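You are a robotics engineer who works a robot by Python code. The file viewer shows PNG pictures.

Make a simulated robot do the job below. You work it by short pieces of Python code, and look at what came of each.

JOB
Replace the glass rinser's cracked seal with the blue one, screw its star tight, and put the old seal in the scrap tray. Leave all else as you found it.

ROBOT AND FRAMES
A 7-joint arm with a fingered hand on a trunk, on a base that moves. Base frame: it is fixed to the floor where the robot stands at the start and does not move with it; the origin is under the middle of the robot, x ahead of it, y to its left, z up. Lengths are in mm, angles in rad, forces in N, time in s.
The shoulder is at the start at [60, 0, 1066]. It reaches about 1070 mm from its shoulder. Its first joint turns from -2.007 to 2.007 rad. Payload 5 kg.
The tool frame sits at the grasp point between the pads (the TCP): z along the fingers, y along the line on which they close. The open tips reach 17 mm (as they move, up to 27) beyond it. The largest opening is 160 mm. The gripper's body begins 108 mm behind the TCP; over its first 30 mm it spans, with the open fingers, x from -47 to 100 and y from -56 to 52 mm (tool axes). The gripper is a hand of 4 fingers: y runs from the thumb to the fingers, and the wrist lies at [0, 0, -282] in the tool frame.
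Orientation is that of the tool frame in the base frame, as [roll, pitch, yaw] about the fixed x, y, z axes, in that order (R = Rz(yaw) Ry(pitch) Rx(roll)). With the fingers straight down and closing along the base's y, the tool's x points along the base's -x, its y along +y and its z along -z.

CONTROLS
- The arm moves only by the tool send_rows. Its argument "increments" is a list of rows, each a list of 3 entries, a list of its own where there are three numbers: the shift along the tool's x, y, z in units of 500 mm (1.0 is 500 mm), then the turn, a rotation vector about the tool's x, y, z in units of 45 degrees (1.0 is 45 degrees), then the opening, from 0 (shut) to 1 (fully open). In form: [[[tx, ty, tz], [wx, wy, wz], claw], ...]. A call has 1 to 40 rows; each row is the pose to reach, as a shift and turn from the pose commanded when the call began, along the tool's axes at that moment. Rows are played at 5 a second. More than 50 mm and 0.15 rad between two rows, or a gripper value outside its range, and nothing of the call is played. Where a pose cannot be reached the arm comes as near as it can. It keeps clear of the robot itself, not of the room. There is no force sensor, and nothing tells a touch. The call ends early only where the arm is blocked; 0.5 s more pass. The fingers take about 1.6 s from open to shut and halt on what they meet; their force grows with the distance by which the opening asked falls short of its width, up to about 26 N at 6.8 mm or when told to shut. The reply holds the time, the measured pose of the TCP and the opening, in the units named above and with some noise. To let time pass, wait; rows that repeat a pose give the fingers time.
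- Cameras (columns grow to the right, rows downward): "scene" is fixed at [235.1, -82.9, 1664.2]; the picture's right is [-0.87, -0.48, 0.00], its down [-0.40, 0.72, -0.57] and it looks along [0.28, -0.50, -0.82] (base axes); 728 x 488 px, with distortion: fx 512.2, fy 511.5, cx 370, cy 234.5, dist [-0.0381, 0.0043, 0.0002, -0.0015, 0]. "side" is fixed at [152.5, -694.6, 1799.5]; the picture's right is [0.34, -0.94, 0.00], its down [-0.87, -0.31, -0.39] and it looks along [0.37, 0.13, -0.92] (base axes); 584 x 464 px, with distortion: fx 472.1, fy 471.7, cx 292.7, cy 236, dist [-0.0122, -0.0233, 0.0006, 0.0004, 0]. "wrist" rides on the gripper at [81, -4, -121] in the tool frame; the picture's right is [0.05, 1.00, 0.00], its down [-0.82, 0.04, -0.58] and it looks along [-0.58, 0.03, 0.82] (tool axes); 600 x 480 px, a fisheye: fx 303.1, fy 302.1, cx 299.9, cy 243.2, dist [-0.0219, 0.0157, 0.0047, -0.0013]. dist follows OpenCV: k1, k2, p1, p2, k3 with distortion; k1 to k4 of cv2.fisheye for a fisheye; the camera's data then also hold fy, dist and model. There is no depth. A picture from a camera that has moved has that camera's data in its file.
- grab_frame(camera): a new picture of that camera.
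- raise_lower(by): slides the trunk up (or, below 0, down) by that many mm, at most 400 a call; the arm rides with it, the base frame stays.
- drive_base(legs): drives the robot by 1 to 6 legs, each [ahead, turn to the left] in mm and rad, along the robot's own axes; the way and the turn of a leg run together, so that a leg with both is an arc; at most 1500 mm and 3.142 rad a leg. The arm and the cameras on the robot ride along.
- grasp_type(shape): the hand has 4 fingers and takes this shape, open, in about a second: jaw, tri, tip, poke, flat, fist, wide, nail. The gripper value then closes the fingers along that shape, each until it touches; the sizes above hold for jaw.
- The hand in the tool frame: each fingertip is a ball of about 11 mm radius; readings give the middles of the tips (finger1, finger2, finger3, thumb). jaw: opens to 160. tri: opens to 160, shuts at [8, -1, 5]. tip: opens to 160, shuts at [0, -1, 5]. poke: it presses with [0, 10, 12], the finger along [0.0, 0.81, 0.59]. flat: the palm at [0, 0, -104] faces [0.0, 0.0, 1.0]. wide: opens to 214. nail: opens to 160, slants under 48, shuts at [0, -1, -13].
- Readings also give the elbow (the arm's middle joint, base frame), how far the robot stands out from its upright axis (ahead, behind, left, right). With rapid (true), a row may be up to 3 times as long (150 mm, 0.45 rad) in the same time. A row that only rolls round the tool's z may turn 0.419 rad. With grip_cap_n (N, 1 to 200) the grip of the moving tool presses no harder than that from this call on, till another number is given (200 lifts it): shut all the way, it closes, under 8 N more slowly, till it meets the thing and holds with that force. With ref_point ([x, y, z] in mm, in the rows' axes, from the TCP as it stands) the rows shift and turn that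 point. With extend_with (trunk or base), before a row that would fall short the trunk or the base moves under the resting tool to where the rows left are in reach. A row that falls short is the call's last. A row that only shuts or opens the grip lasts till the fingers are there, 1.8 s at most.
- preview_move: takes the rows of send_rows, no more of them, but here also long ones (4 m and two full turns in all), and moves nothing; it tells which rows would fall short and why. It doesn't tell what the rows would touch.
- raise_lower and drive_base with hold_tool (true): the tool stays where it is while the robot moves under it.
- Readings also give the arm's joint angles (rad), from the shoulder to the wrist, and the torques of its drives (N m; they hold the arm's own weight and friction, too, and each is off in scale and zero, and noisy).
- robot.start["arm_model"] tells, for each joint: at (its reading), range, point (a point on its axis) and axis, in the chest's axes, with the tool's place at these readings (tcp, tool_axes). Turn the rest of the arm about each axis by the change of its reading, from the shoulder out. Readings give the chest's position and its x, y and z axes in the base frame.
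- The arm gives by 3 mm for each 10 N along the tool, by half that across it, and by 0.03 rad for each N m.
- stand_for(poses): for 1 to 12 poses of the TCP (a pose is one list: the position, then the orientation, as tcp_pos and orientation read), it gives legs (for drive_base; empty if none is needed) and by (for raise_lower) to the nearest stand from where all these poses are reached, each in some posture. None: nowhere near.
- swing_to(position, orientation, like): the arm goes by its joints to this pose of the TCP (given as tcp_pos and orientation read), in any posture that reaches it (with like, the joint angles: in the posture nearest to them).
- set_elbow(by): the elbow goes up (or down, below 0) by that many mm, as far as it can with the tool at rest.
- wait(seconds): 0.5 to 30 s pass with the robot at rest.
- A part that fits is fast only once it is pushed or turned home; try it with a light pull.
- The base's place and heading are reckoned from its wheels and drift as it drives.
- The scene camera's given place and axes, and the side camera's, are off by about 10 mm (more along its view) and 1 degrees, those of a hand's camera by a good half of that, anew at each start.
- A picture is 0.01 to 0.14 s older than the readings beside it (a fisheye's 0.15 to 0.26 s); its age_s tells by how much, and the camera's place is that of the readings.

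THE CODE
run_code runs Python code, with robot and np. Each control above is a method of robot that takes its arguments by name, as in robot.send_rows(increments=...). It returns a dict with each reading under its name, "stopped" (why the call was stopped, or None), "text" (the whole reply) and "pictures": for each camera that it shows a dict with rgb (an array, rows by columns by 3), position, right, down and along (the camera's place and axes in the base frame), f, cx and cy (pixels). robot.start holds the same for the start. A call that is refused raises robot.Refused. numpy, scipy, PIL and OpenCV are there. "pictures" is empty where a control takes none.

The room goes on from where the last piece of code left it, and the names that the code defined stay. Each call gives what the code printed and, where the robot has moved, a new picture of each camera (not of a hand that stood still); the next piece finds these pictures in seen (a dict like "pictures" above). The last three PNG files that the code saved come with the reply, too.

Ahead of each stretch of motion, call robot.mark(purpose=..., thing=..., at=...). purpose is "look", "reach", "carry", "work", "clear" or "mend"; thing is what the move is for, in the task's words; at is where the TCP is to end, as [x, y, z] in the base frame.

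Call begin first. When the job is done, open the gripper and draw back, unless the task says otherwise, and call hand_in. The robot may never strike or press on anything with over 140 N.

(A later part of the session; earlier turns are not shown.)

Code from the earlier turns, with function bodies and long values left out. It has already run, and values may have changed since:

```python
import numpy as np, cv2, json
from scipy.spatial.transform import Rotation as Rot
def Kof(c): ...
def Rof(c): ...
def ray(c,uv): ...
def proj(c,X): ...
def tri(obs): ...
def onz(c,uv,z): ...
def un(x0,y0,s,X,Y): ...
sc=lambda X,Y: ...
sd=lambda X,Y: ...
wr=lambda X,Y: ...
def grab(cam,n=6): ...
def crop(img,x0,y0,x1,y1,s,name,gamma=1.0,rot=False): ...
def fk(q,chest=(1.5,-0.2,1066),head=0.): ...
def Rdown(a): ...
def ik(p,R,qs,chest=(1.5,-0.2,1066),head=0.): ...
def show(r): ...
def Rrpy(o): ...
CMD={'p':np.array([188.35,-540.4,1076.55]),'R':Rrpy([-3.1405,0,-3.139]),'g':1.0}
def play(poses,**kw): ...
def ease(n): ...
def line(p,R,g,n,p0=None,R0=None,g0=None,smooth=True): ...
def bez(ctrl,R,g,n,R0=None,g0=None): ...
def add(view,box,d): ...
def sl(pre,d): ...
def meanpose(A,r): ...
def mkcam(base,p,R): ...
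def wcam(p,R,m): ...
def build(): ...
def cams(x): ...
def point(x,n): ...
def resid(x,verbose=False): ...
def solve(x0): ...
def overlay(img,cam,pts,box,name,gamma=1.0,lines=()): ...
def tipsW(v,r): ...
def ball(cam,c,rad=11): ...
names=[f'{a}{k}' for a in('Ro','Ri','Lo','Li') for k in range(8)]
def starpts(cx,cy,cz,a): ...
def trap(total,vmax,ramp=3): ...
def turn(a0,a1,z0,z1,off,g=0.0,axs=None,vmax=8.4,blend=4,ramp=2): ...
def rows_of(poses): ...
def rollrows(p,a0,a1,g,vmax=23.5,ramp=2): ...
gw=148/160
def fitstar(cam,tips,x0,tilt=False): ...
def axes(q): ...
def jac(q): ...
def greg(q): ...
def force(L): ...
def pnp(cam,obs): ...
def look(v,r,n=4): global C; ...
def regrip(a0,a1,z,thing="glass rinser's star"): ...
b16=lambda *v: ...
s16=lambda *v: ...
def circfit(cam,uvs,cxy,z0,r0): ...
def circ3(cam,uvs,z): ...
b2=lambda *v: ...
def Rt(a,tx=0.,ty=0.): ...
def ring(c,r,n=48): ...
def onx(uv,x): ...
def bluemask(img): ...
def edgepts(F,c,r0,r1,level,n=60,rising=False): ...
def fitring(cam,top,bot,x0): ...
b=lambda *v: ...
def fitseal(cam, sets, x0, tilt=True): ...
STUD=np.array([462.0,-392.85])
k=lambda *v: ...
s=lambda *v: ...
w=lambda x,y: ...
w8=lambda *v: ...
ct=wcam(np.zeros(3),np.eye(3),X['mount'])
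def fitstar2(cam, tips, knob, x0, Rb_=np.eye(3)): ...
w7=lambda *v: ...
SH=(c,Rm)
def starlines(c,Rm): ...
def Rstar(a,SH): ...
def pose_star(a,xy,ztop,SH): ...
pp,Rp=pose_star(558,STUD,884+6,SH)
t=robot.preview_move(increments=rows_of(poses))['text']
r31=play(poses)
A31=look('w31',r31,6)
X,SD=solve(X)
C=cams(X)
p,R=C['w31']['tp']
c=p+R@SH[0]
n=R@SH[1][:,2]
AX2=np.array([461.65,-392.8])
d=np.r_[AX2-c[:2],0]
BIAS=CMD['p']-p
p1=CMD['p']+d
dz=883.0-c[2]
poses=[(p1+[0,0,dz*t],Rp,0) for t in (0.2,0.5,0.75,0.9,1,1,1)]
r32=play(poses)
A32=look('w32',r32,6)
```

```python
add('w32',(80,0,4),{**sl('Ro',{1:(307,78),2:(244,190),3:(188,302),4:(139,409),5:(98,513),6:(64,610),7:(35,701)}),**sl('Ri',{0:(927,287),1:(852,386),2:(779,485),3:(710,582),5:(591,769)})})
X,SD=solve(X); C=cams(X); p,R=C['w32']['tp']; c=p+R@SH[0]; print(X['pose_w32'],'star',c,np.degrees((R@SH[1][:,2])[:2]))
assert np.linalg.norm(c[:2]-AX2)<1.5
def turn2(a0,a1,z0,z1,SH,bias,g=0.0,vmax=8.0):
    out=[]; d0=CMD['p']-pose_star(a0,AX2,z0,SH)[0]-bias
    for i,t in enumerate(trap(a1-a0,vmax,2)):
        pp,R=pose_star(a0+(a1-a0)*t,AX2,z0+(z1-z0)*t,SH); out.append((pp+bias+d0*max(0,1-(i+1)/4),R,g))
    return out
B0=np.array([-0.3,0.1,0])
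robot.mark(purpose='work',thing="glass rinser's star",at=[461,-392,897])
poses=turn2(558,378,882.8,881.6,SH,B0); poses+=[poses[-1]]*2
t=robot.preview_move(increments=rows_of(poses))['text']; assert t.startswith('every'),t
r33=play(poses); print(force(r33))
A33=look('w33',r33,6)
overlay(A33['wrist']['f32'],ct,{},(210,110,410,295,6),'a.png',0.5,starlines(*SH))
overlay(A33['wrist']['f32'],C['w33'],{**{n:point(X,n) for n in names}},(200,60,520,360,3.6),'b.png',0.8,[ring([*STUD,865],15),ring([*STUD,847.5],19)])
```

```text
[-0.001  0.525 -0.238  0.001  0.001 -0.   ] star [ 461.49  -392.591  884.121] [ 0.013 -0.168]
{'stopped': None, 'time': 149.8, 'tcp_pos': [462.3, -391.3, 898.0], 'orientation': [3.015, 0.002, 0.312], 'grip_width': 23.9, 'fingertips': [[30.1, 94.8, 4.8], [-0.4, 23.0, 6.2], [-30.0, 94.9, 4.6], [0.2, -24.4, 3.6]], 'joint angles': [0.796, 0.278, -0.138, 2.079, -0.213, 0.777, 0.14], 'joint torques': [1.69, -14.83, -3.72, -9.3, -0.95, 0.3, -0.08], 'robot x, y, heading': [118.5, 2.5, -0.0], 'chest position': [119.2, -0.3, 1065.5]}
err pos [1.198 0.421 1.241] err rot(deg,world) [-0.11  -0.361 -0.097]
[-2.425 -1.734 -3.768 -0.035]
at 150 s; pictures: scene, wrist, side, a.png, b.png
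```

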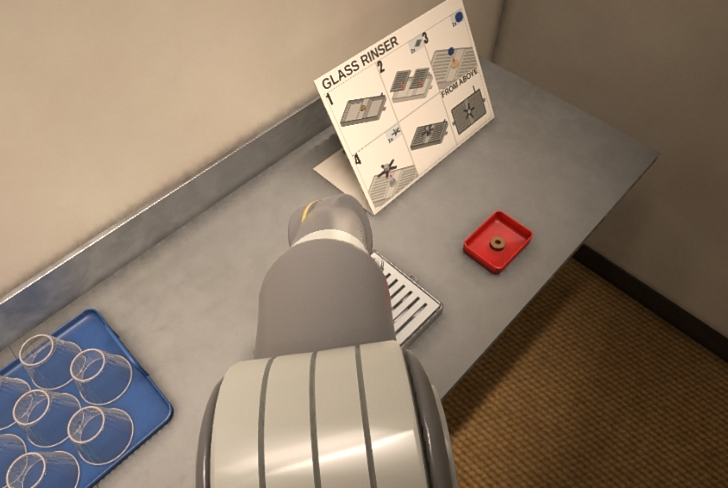

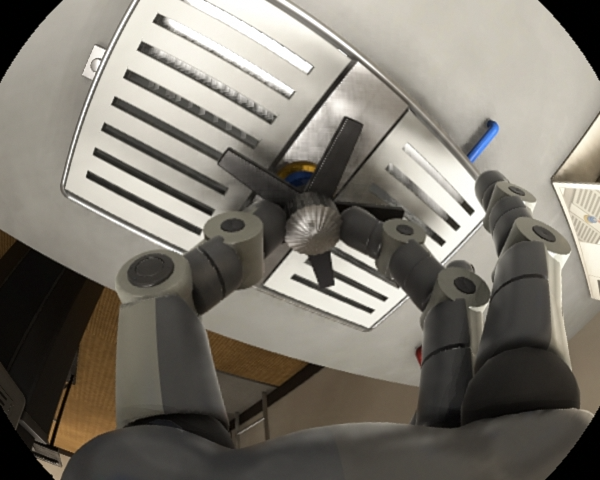

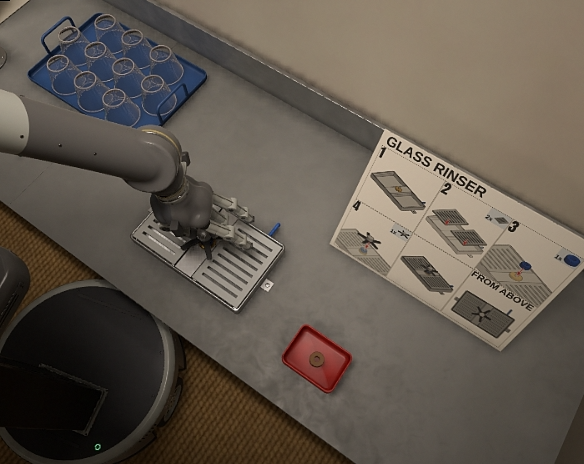

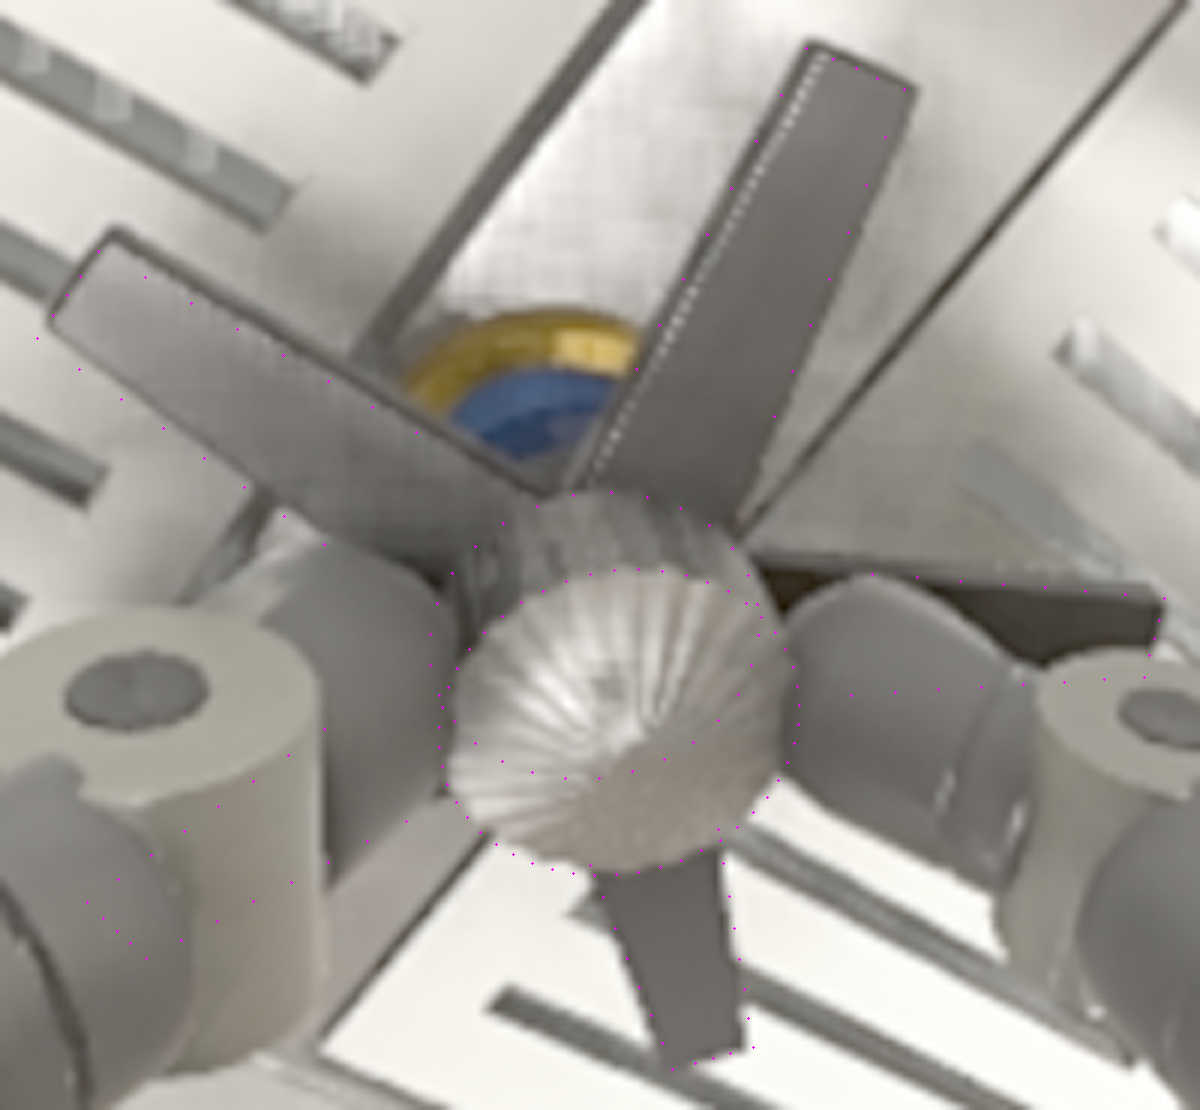

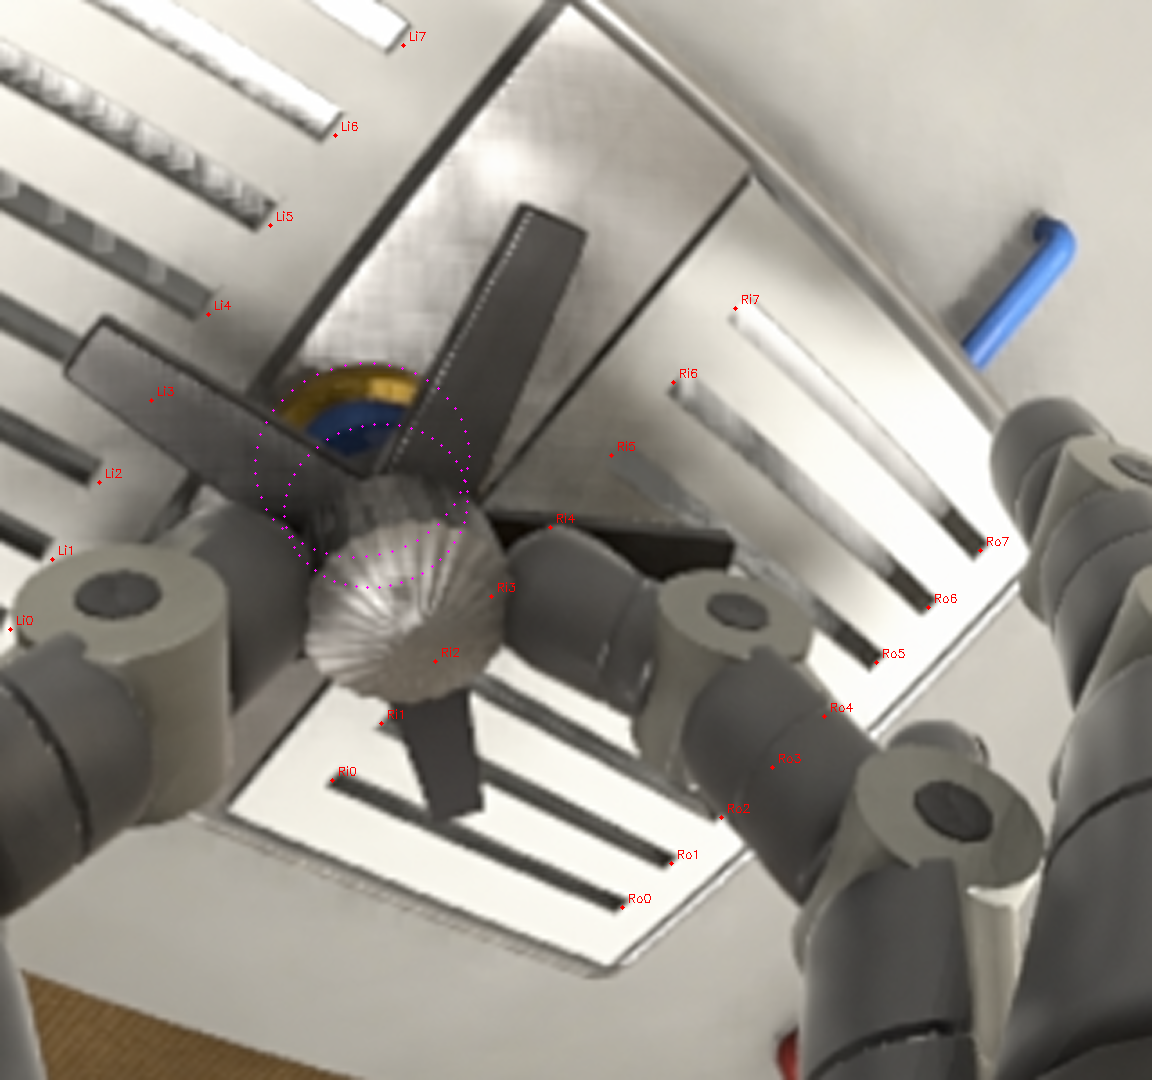

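```python
B0=np.array([0.0,0.3,0])
for a1 in (195,203,210,220):
    poses=turn2(378,a1,881.6,881.2,SH,B0); t=robot.preview_move(increments=rows_of(poses))['text']; print(a1,t.split('\n')[0])
    if t.startswith('every'): break
a1+=4
poses=turn2(378,a1,881.6,881.2,SH,B0); pe,Re,_=poses[-1]
poses+=[(pe+[0,0,z],Re,0) for z in (1.5,3.2,3.2,3.2)]
robot.mark(purpose='work',thing="glass rinser's star",at=[float(v) for v in pe.round()])
r34=play(poses); print(force(r34)); AZ=a1
A34=look('w34',r34,6)
overlay(A34['wrist']['f32'],ct,{},(210,110,410,295,6),'a.png',0.5,starlines(*SH))
overlay(A34['wrist']['f32'],C['w34'],{**{n:point(X,n) for n in names}},(80,0,380,270,4),'b.png',0.8,[ring([*STUD,865],15),ring([*STUD,847.5],19)])
```

```text
195 every row is in reach
{'stopped': None, 'time': 155.7, 'tcp_pos': [463.0, -393.7, 897.2], 'orientation': [3.017, 0.003, -2.808], 'grip_width': 24.8, 'fingertips': [[30.1, 94.8, 4.8], [-0.3, 22.5, 5.6], [-30.0, 94.9, 4.6], [0.7, -24.6, 4.4]], 'joint angles': [0.358, 0.536, -0.77, 1.861, 0.106, 1.243, 2.704], 'joint torques': [0.59, -20.56, -7.25, -12.05, -0.57, 0.54, -0.09], 'robot x, y, heading': [118.4, 2.5, -0.0], 'chest position': [119.2, -0.8, 1065.6]}
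err pos [ 1.085 -0.226 -2.359] err rot(deg,world) [0.013 0.271 0.14 ]
[-0.696  1.22   5.403 -0.032]
at 156 s; pictures: scene, wrist, side, a.png, b.png
```

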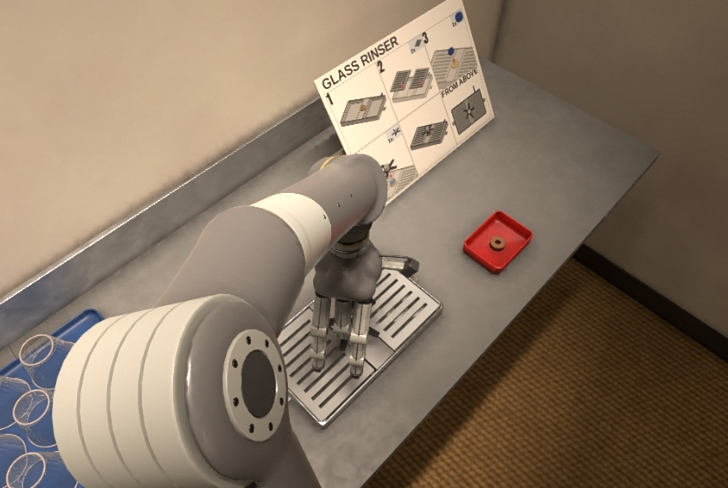

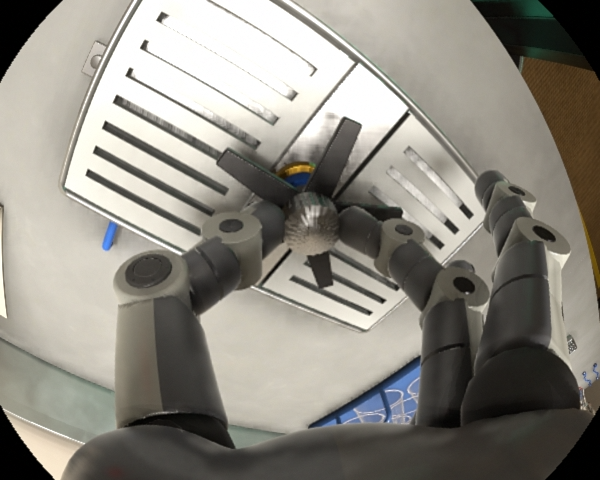

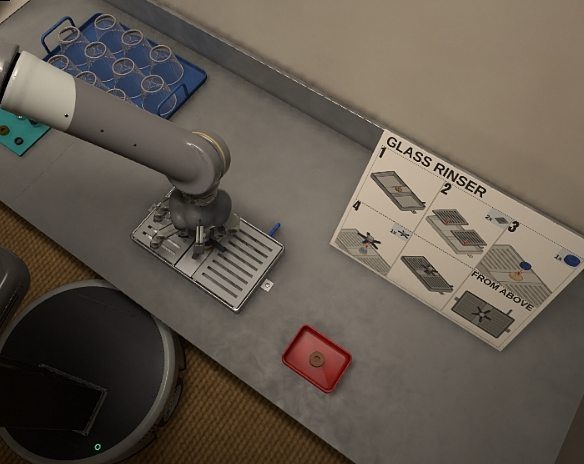

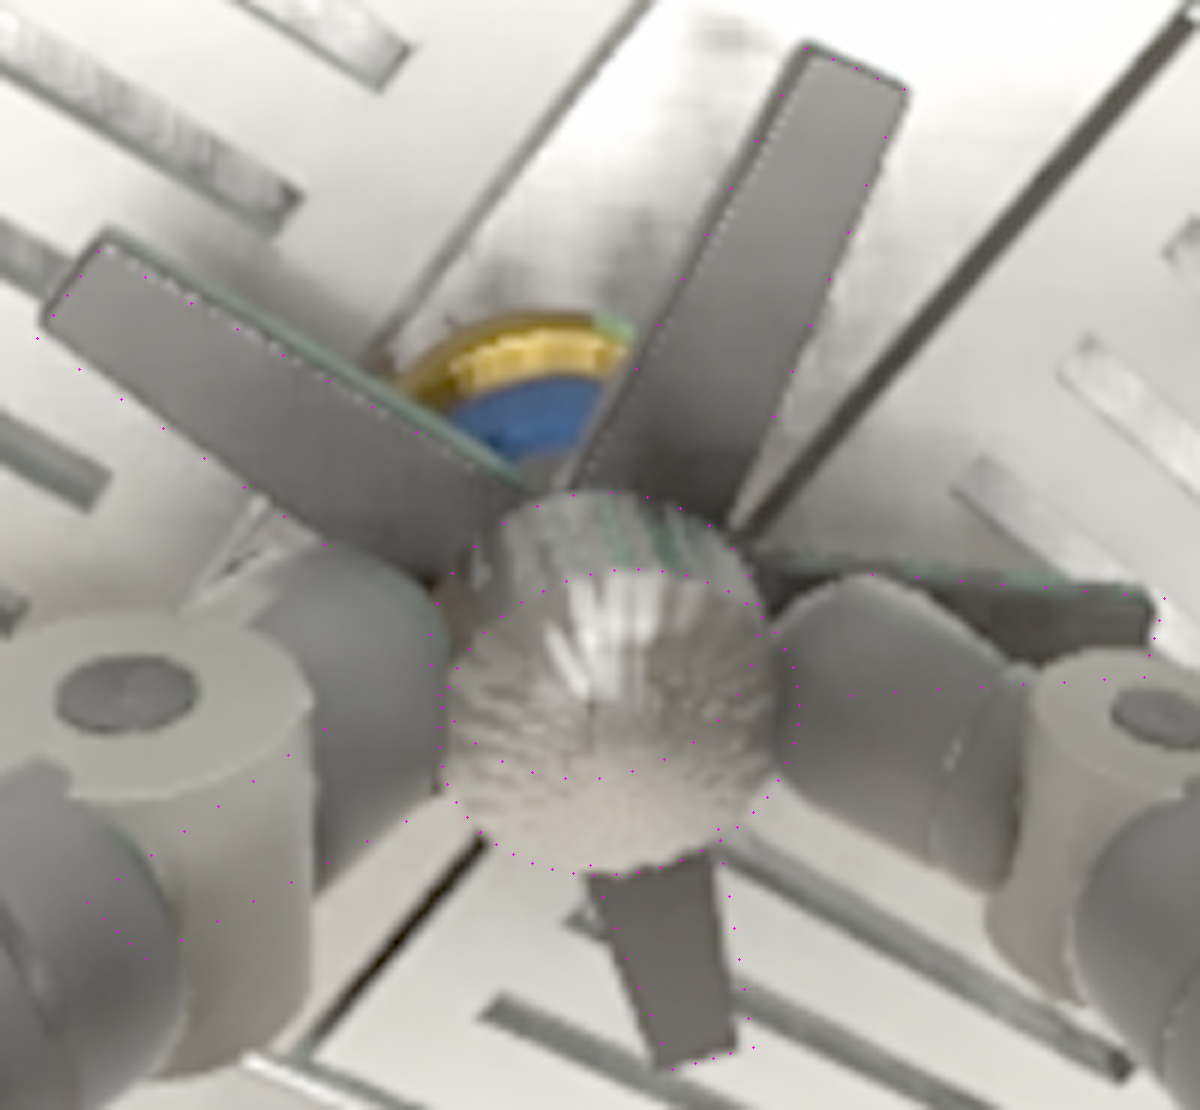

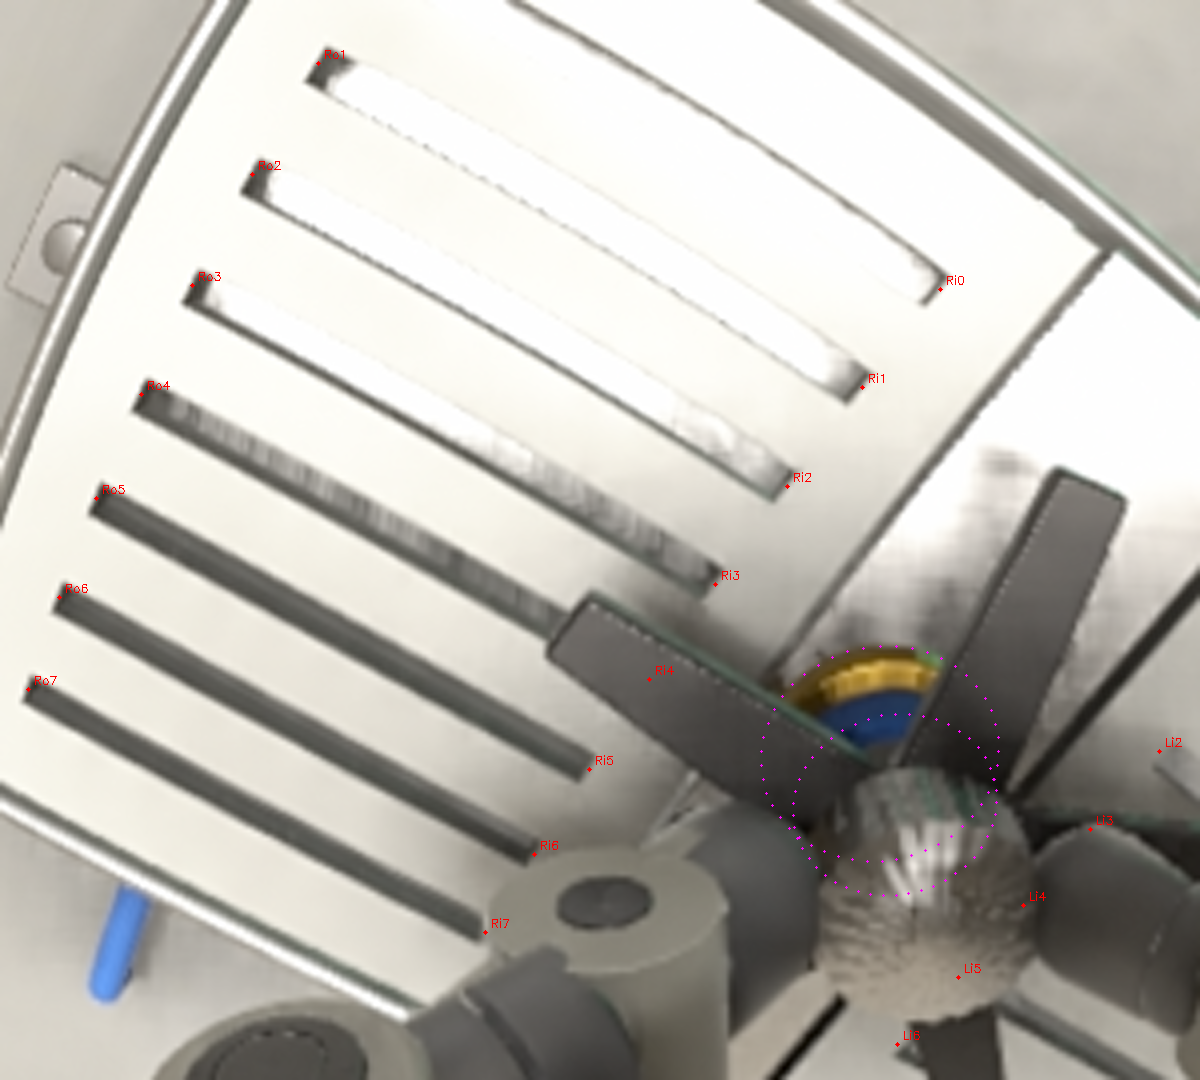

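```python
add('w34',(80,0,4),{**sl('Ro',{1:(316,64),2:(251,176),3:(192,287),4:(140,395),5:(96,500),6:(59,598),7:(28,690)}),**sl('Ri',{0:(935,288),1:(858,386),2:(783,485),3:(713,581),5:(588,768)})})
X,SD=solve(X); C=cams(X)
k6=lambda *v:un(210,110,6,*v)
f,e=fitstar(C['w34'],{2:k6(857,71),3:k6(71,283),0:k6(697,1060)},[*AX2,882,37.8]); print(f,e)
ANG=f[3]; a_g=ANG+504; print(a_g)
AXS=np.array([461.7,-392.8]); OFF=np.array([8.9,1.3,0])
def npos(a,z): return np.r_[AXS-(Rdown(a)@OFF)[:2],z]
pn=npos(a_g,883.0); p=CMD['p']+[0,0,-2]; R0=CMD['R']
robot.mark(purpose='reach',thing="glass rinser's star",at=[float(v) for v in pn.round()])
poses=[(p,R0,0.0),(p,R0,gw)]+line(pn,Rdown(AZ+14),gw,3,p0=p,R0=R0,g0=gw,smooth=False)+rollrows(pn,AZ+14,a_g,gw,ramp=1)
poses+=[poses[-1]]
t=robot.preview_move(increments=rows_of(poses))['text']; assert t.startswith('every'),t
r35=play(poses); print(force(r35))
A35=look('w35',r35,4)
overlay(A35['wrist']['f32'],C['w35'],{**{n:point(X,n) for n in names},**starpts(*AXS,882.3,ANG)},(170,70,470,360,4),'a.png',0.7)
```

```text
[ 461.866 -392.682  881.779   35.324] 0.16881580872365443
539.324139585327
{'stopped': None, 'time': 161.7, 'tcp_pos': [471.1, -394.8, 883.4], 'orientation': [-3.139, -0.002, 3.132], 'grip_width': 147.7, 'fingertips': [[29.8, 124.9, -14.7], [0.1, 84.5, 7.3], [-29.2, 124.5, -15.2], [0.6, -87.2, 4.7]], 'joint angles': [1.335, 0.421, 0.476, 1.958, -0.517, 0.96, -2.531], 'joint torques': [0.21, -17.59, 0.57, -11.36, -0.37, 0.3, -0.11], 'robot x, y, heading': [118.4, 2.5, -0.0], 'chest position': [118.9, -0.7, 1065.6]}
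err pos [ 0.516 -0.595  0.4  ] err rot(deg,world) [-0.147  0.116  0.126]
[ 0.14   0.207 -0.455 -0.022]
at 162 s; pictures: scene, wrist, side, a.png
```

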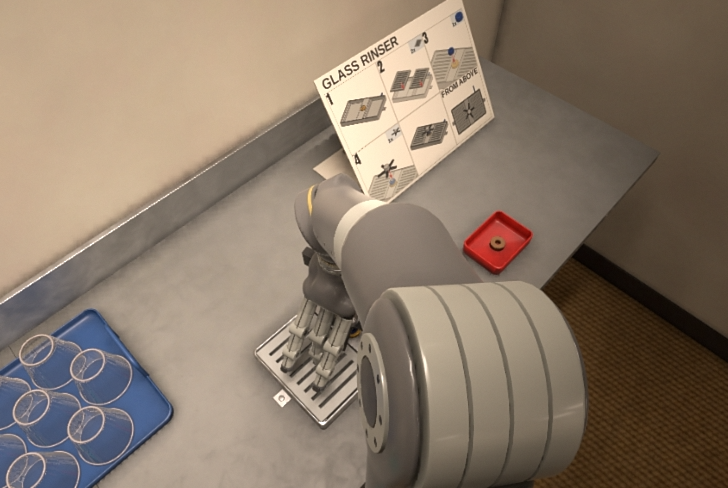

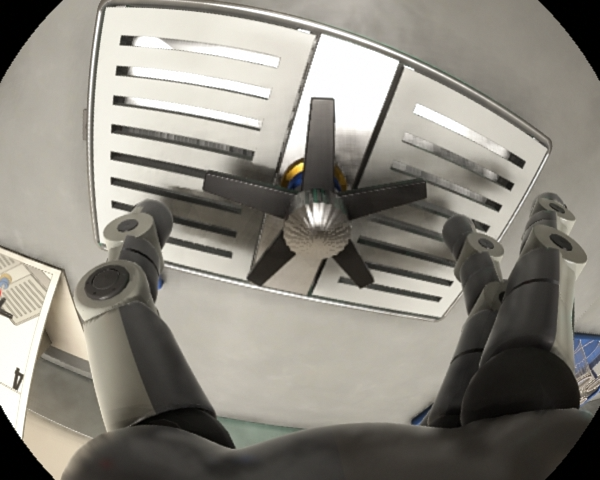

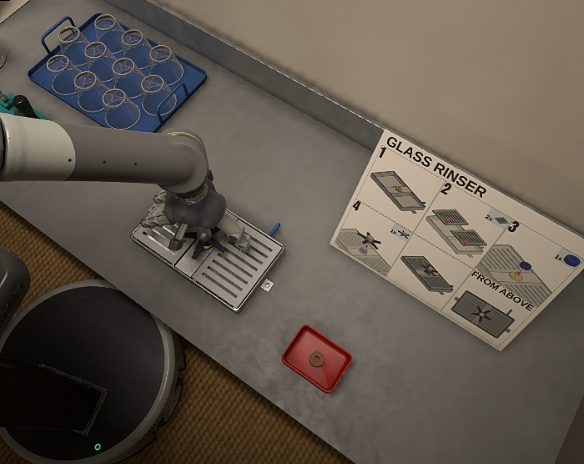

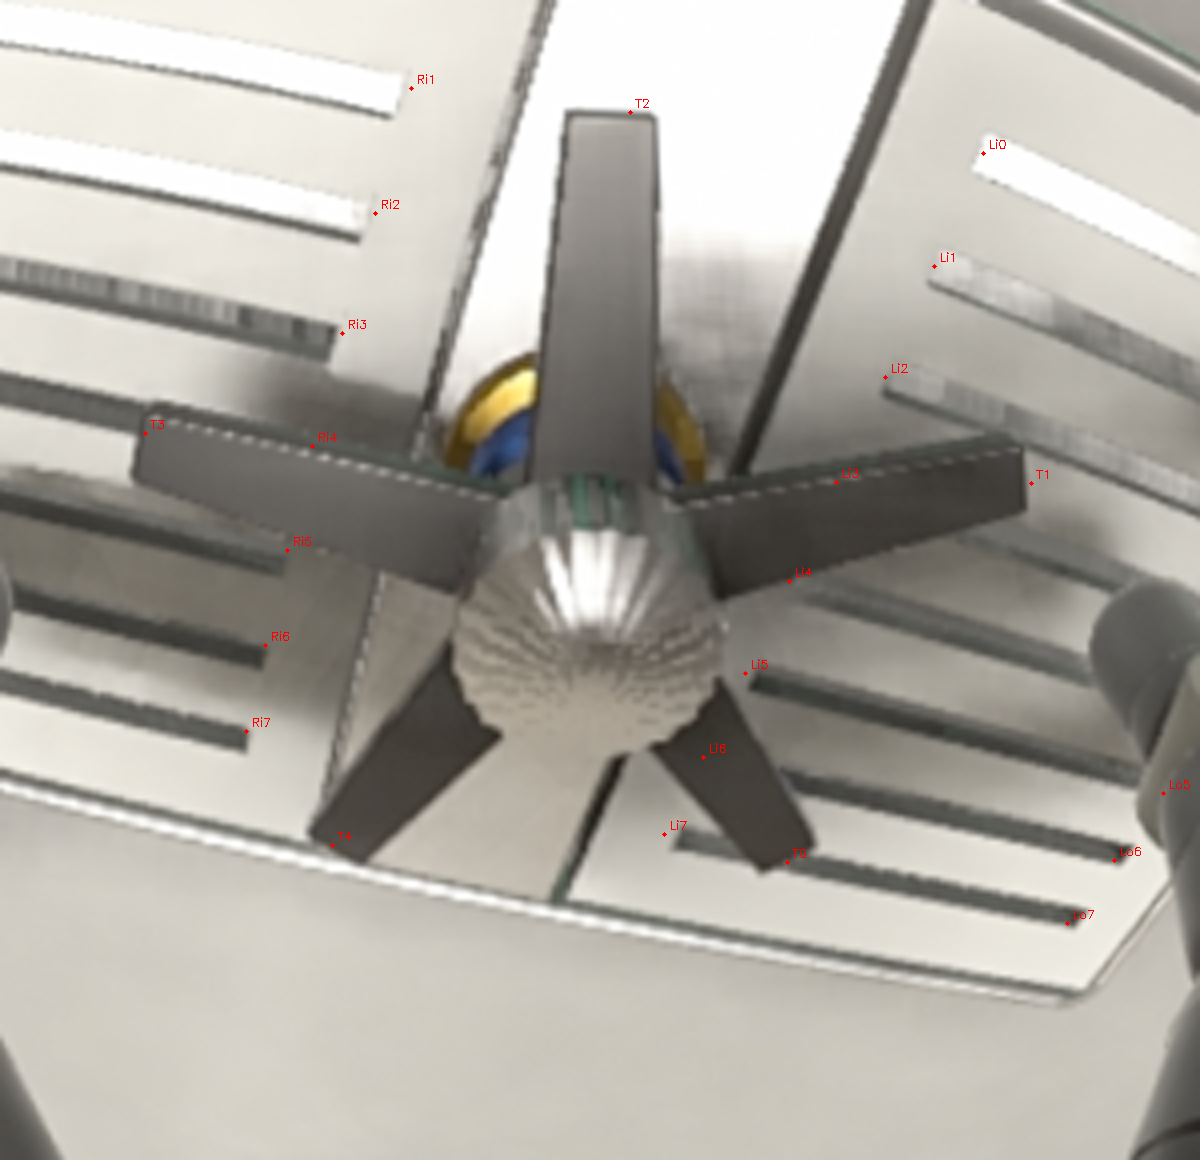

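```python
def spin(a0,a1,vmax=12.,hold=1,**kw):
    # pure roll about the star's axis, which rides with the tool
    angs=[a0+(a1-a0)*t for t in trap(a1-a0,vmax,2)]; angs+=[a1]*hold
    ref=CMD['R'].T@(np.r_[AXS,CMD['p'][2]]-CMD['p'])
    rows=[[[0,0,0],[0,0,float(-(a-a0)/45)],0.0] for a in angs]
    t=robot.preview_move(increments=rows,ref_point=[float(v) for v in ref])['text']; assert t.startswith('every'),t
    r=robot.send_rows(increments=rows,ref_point=[float(v) for v in ref],**kw); show(r)
    if r['stopped'] is None:
        CMD['R']=Rdown(a1); CMD['p']=np.r_[AXS,CMD['p'][2]]-CMD['R']@ref
    else: print('STOPPED',r['text'])
    Rm=Rrpy(r['orientation']); print('err pos',np.array(r['tcp_pos'])-CMD['p'],'err rot',np.degrees(Rot.from_matrix(Rm@CMD['R'].T).as_rotvec()),'force',force(r))
    return r
r=play([(CMD['p'],CMD['R'],0.0)],grip_cap_n=16); print(force(r)); assert 25<r['grip_width']<36
robot.mark(purpose='work',thing="glass rinser's star",at=[float(v) for v in npos(174,882).round()])
try:
    r36=spin(a_g,174)
except robot.Refused as ex:
    print('refused',ex); r36=None
if r36:
    A36=look('w36',r36,4)
    overlay(A36['wrist']['f32'],C['w36'],{**{n:point(X,n) for n in names}},(170,70,470,360,4),'a.png',0.7)
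```

```text
{'stopped': None, 'time': 167.0, 'tcp_pos': [471.0, -394.1, 883.3], 'orientation': [-3.141, -0.002, 3.126], 'grip_width': 30.2, 'fingertips': [[29.8, 124.9, -14.7], [-0.2, 29.6, 7.4], [-29.2, 124.5, -15.2], [0.3, -27.8, 5.4]], 'joint angles': [1.333, 0.422, 0.475, 1.958, -0.515, 0.958, -2.524], 'joint torques': [0.84, -17.62, 0.52, -10.28, -0.47, 0.75, -0.12], 'robot x, y, heading': [118.4, 2.5, -0.0], 'chest position': [119.1, -0.6, 1065.6]}
err pos [0.416 0.105 0.3  ] err rot(deg,world) [-0.032  0.115 -0.217]
[-1.66   1.352 -0.06  -0.008]
{'stopped': None, 'time': 174.3, 'tcp_pos': [470.9, -396.5, 881.7], 'orientation': [3.141, 0.002, 3.035], 'grip_width': 29.4, 'fingertips': [[29.9, 94.2, 4.6], [0.1, 26.2, 6.6], [-29.7, 93.8, 4.8], [-0.5, -25.5, 3.6]], 'joint angles': [0.094, 0.646, -1.066, 1.958, 0.391, 1.131, 3.007], 'joint torques': [-0.04, -17.97, -9.18, -10.88, -0.77, 0.7, -0.08], 'robot x, y, heading': [118.4, 2.5, -0.0], 'chest position': [119.6, -0.8, 1066.1]}
err pos [ 0.485 -1.477 -1.3  ] err rot [ 0.022 -0.118 -0.107] force [-0.784  2.276  5.52  -0.023]
at 174 s; pictures: scene, wrist, side, a.png
```

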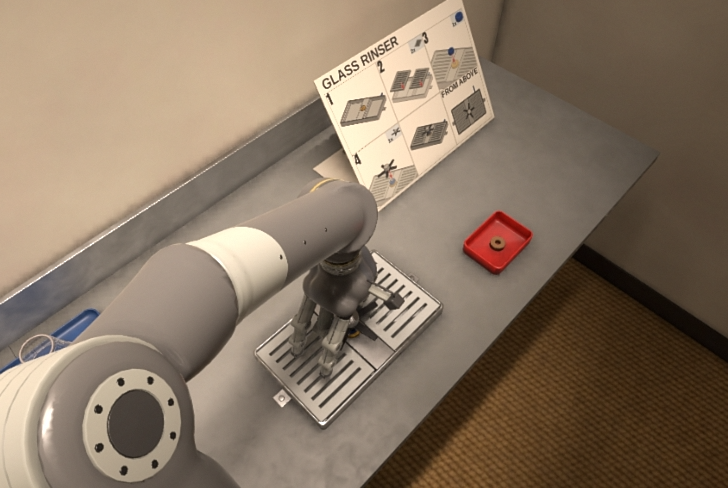

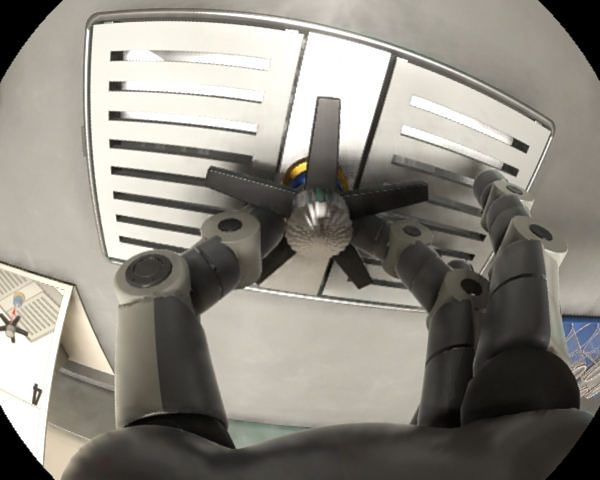

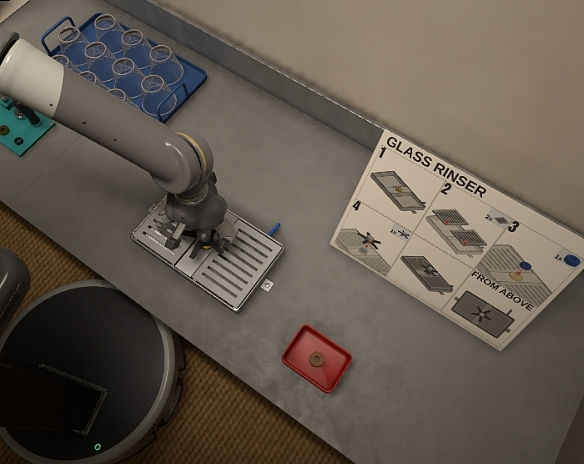

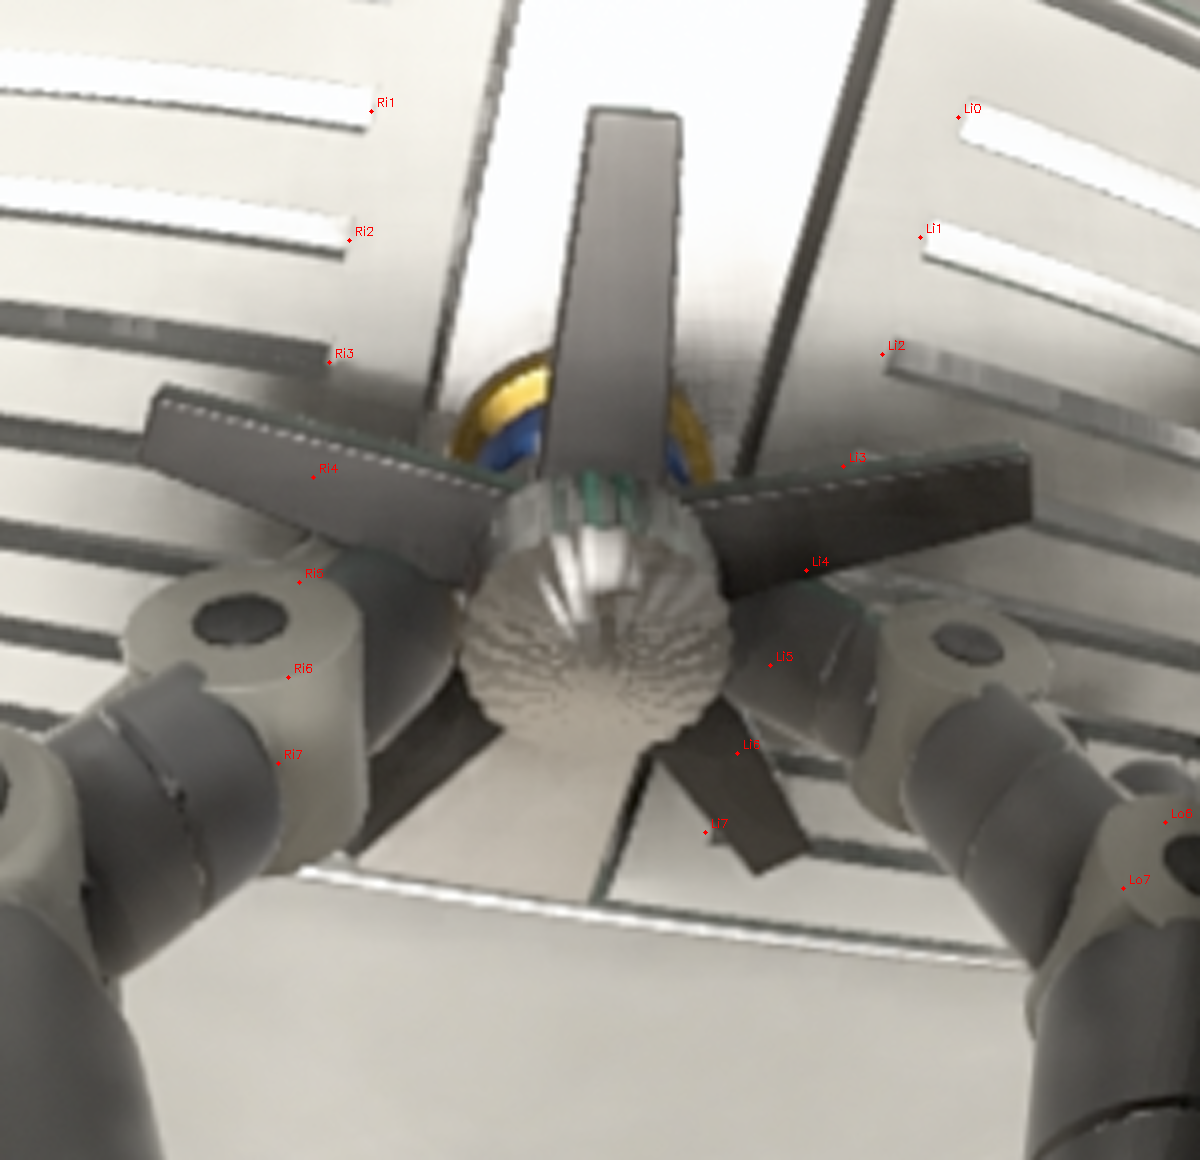

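```python
def regrip(a0,a1,z):
    p=CMD['p'].copy(); p[2]=z
    robot.mark(purpose='reach',thing="glass rinser's star",at=[float(v) for v in p.round()])
    poses=[(p,Rdown(a0),0.0),(p,Rdown(a0),gw)]+rollrows(p,a0,a1,gw)+[(p,Rdown(a1),0.0)]
    t=robot.preview_move(increments=rows_of(poses))['text']; assert t.startswith('every'),t
    r=play(poses); print(force(r))
    assert r['stopped'] is None and 25<r['grip_width']<36
    return r
regrip(174,534,880.6)
robot.mark(purpose='work',thing="glass rinser's star",at=[float(v) for v in npos(174,880).round()])
r37=spin(534,174)
A37=look('w37',r37,4)
overlay(A37['wrist']['f32'],C['w37'],{**{n:point(X,n) for n in names}},(170,70,470,360,4),'a.png',0.7)
```

```text
{'stopped': None, 'time': 185.8, 'tcp_pos': [472.8, -396.8, 879.8], 'orientation': [-3.14, 0.002, 3.033], 'grip_width': 31.8, 'fingertips': [[29.3, 121.9, -12.0], [-0.1, 29.2, 6.8], [-29.2, 125.4, -14.5], [0.0, -27.7, 4.5]], 'joint angles': [1.19, 0.401, 0.298, 1.96, -0.407, 0.932, -2.51], 'joint torques': [0.55, -18.27, -0.13, -10.85, -0.4, 0.74, -0.16], 'robot x, y, heading': [118.4, 2.5, -0.0], 'chest position': [119.8, -1.1, 1066.8]}
err pos [ 2.385 -1.777 -0.8  ] err rot(deg,world) [-0.103 -0.104 -0.222]
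[-1.092  1.606  0.846  0.028]
{'stopped': None, 'time': 193.7, 'tcp_pos': [470.4, -395.7, 880.3], 'orientation': [3.142, 0.001, 3.037], 'grip_width': 29.9, 'fingertips': [[30.8, 102.0, 1.8], [-0.1, 26.4, 7.2], [-30.2, 94.4, 4.3], [-0.4, -27.4, 3.6]], 'joint angles': [0.026, 0.74, -1.185, 1.962, 0.489, 1.208, 2.887], 'joint torques': [1.76, -18.15, -12.78, -11.47, -0.75, -0.38, -0.15], 'robot x, y, heading': [118.4, 2.5, -0.0], 'chest position': [120.1, -1.1, 1066.5]}
err pos [-0.015 -0.677 -0.3  ] err rot [-0.029 -0.055  0.007] force [-1.021 -2.261  6.215  0.028]
at 194 s; pictures: scene, wrist, side, a.png
```

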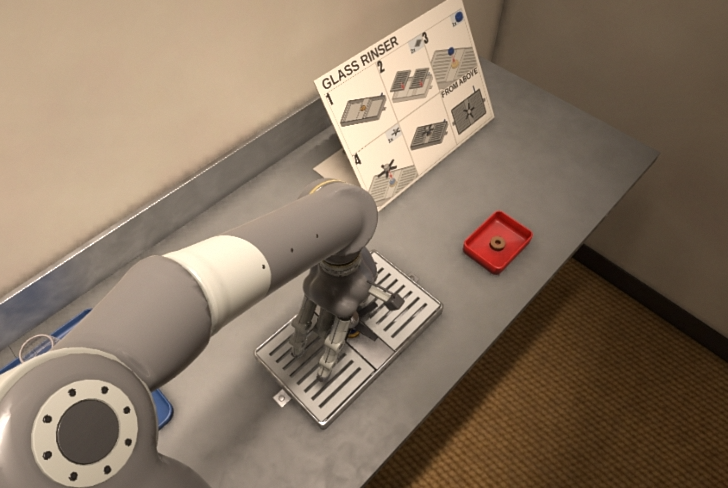

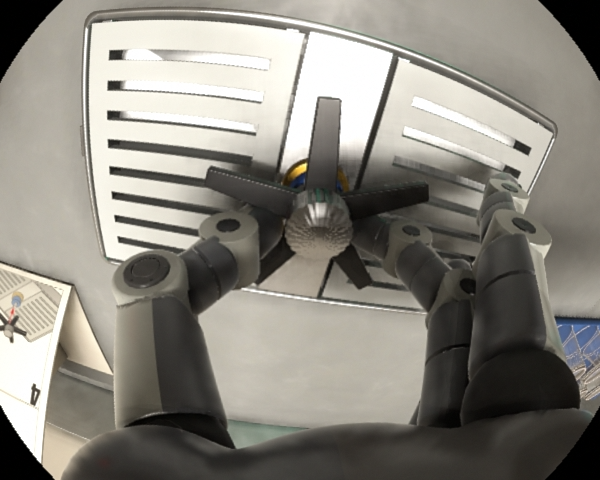

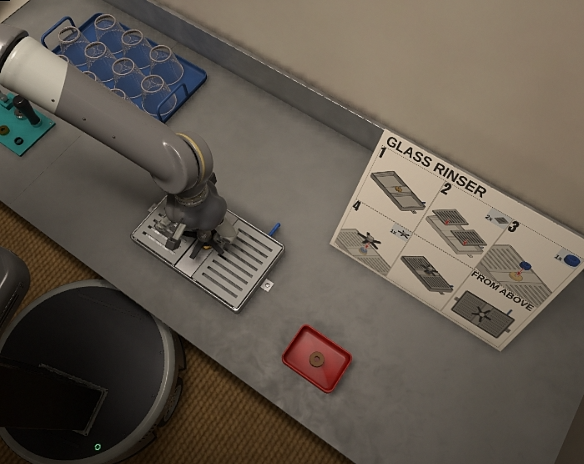

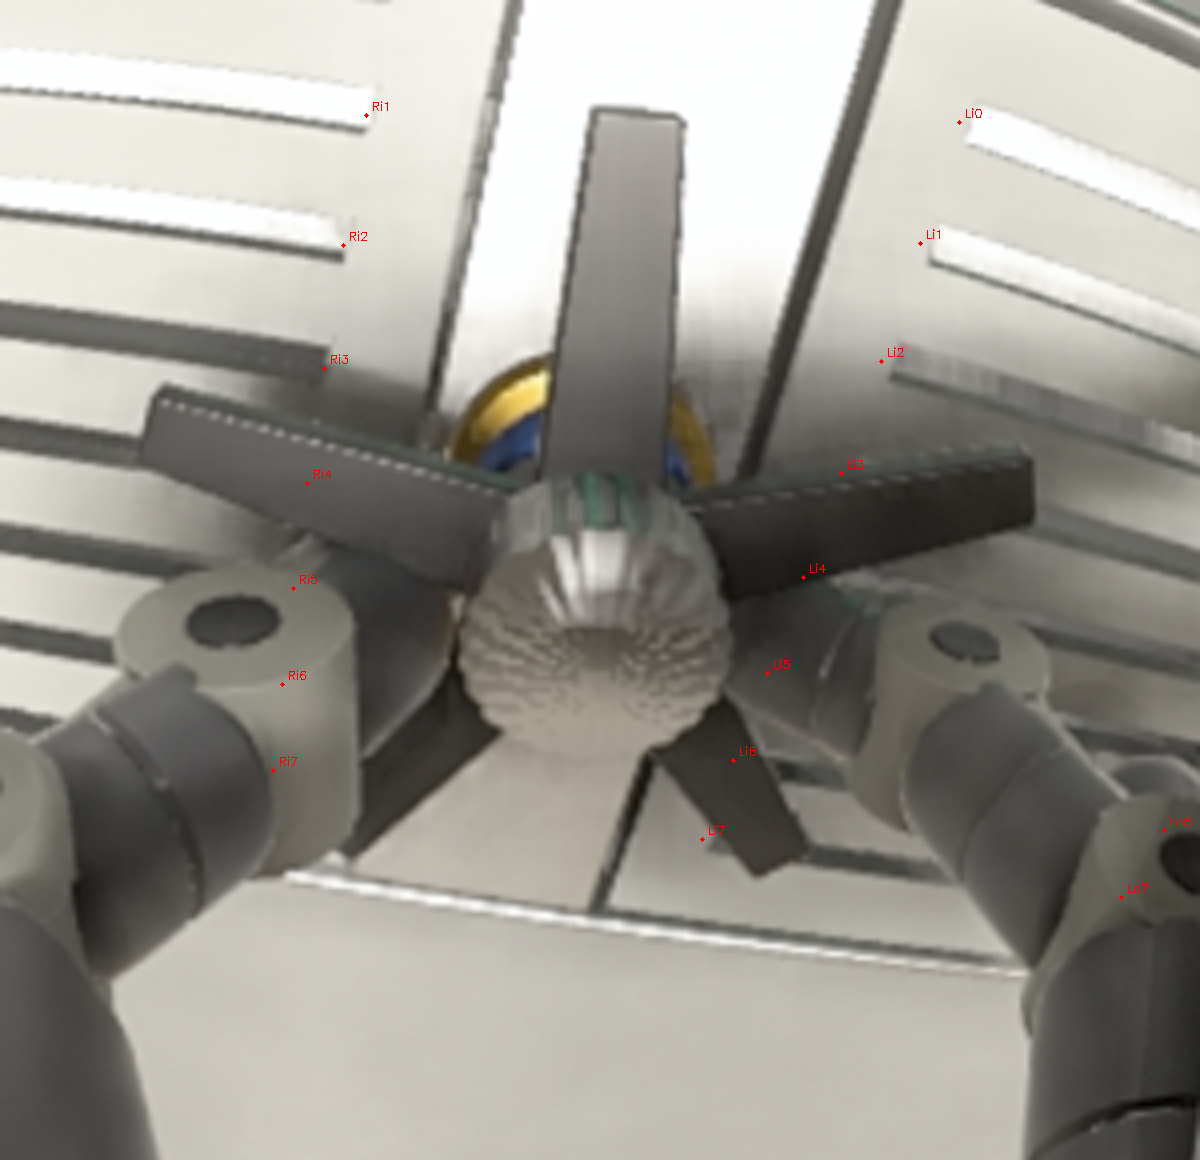

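```python
regrip(174,534,878.4)
robot.mark(purpose='work',thing="glass rinser's star",at=[float(v) for v in npos(180,878).round()])
r=spin(534,330,hold=0)
if r['stopped'] is None and abs(force(r)[3])<0.15:
    r=spin(330,225,vmax=10)
r38=r
A38=look('w38',r38,4)
overlay(A38['wrist']['f32'],C['w38'],{**{n:point(X,n) for n in names}},(170,70,470,360,4),'a.png',0.7)
```

```text
{'stopped': None, 'time': 205.0, 'tcp_pos': [470.5, -395.7, 880.4], 'orientation': [-3.139, 0.003, 3.032], 'grip_width': 30.9, 'fingertips': [[30.1, 123.9, -13.6], [0.3, 27.9, 8.1], [-30.1, 124.0, -14.1], [-0.6, -28.1, 5.1]], 'joint angles': [1.096, 0.393, 0.187, 1.962, -0.342, 0.925, -2.56], 'joint torques': [0.87, -18.48, -1.28, -10.84, -0.64, 0.39, -0.06], 'robot x, y, heading': [118.4, 2.5, -0.0], 'chest position': [119.9, -1.0, 1066.3]}
err pos [ 0.085 -0.677  2.   ] err rot(deg,world) [-0.166 -0.155 -0.279]
[-1.107 -0.01  -0.48  -0.061]
{'stopped': None, 'time': 209.3, 'tcp_pos': [455.7, -387.7, 877.9], 'orientation': [-3.141, 0.0, -0.529], 'grip_width': 29.2, 'fingertips': [[30.0, 95.3, 5.2], [-0.1, 26.2, 5.5], [-30.1, 95.1, 3.9], [0.1, -26.5, 3.5]], 'joint angles': [0.482, 0.407, -0.55, 2.011, 0.045, 0.934, 0.653], 'joint torques': [2.52, -19.05, -6.02, -11.09, -1.21, 0.22, -0.07], 'robot x, y, heading': [118.4, 2.5, -0.0], 'chest position': [119.6, -1.7, 1064.8]}
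err pos [ 1.058 -0.476 -0.5  ] err rot [ 0.029 -0.017 -0.309] force [-3.737 -0.421  4.931 -0.049]
{'stopped': None, 'time': 212.6, 'tcp_pos': [469.1, -388.2, 878.9], 'orientation': [3.139, 0.003, -2.359], 'grip_width': 28.9, 'fingertips': [[30.1, 94.9, 4.5], [-0.2, 26.3, 6.7], [-29.6, 94.1, 4.7], [0.1, -26.5, 3.5]], 'joint angles': [0.133, 0.586, -0.988, 1.981, 0.339, 1.072, 2.192], 'joint torques': [1.92, -17.85, -10.04, -11.93, -0.93, -0.42, -0.16], 'robot x, y, heading': [118.4, 2.5, -0.0], 'chest position': [118.9, -1.2, 1067.4]}
err pos [ 0.188 -0.774  0.5  ] err rot [ 0.227 -0.017 -0.161] force [-1.542 -2.31   5.069  0.039]
at 213 s; pictures: scene, wrist, side, a.png
```

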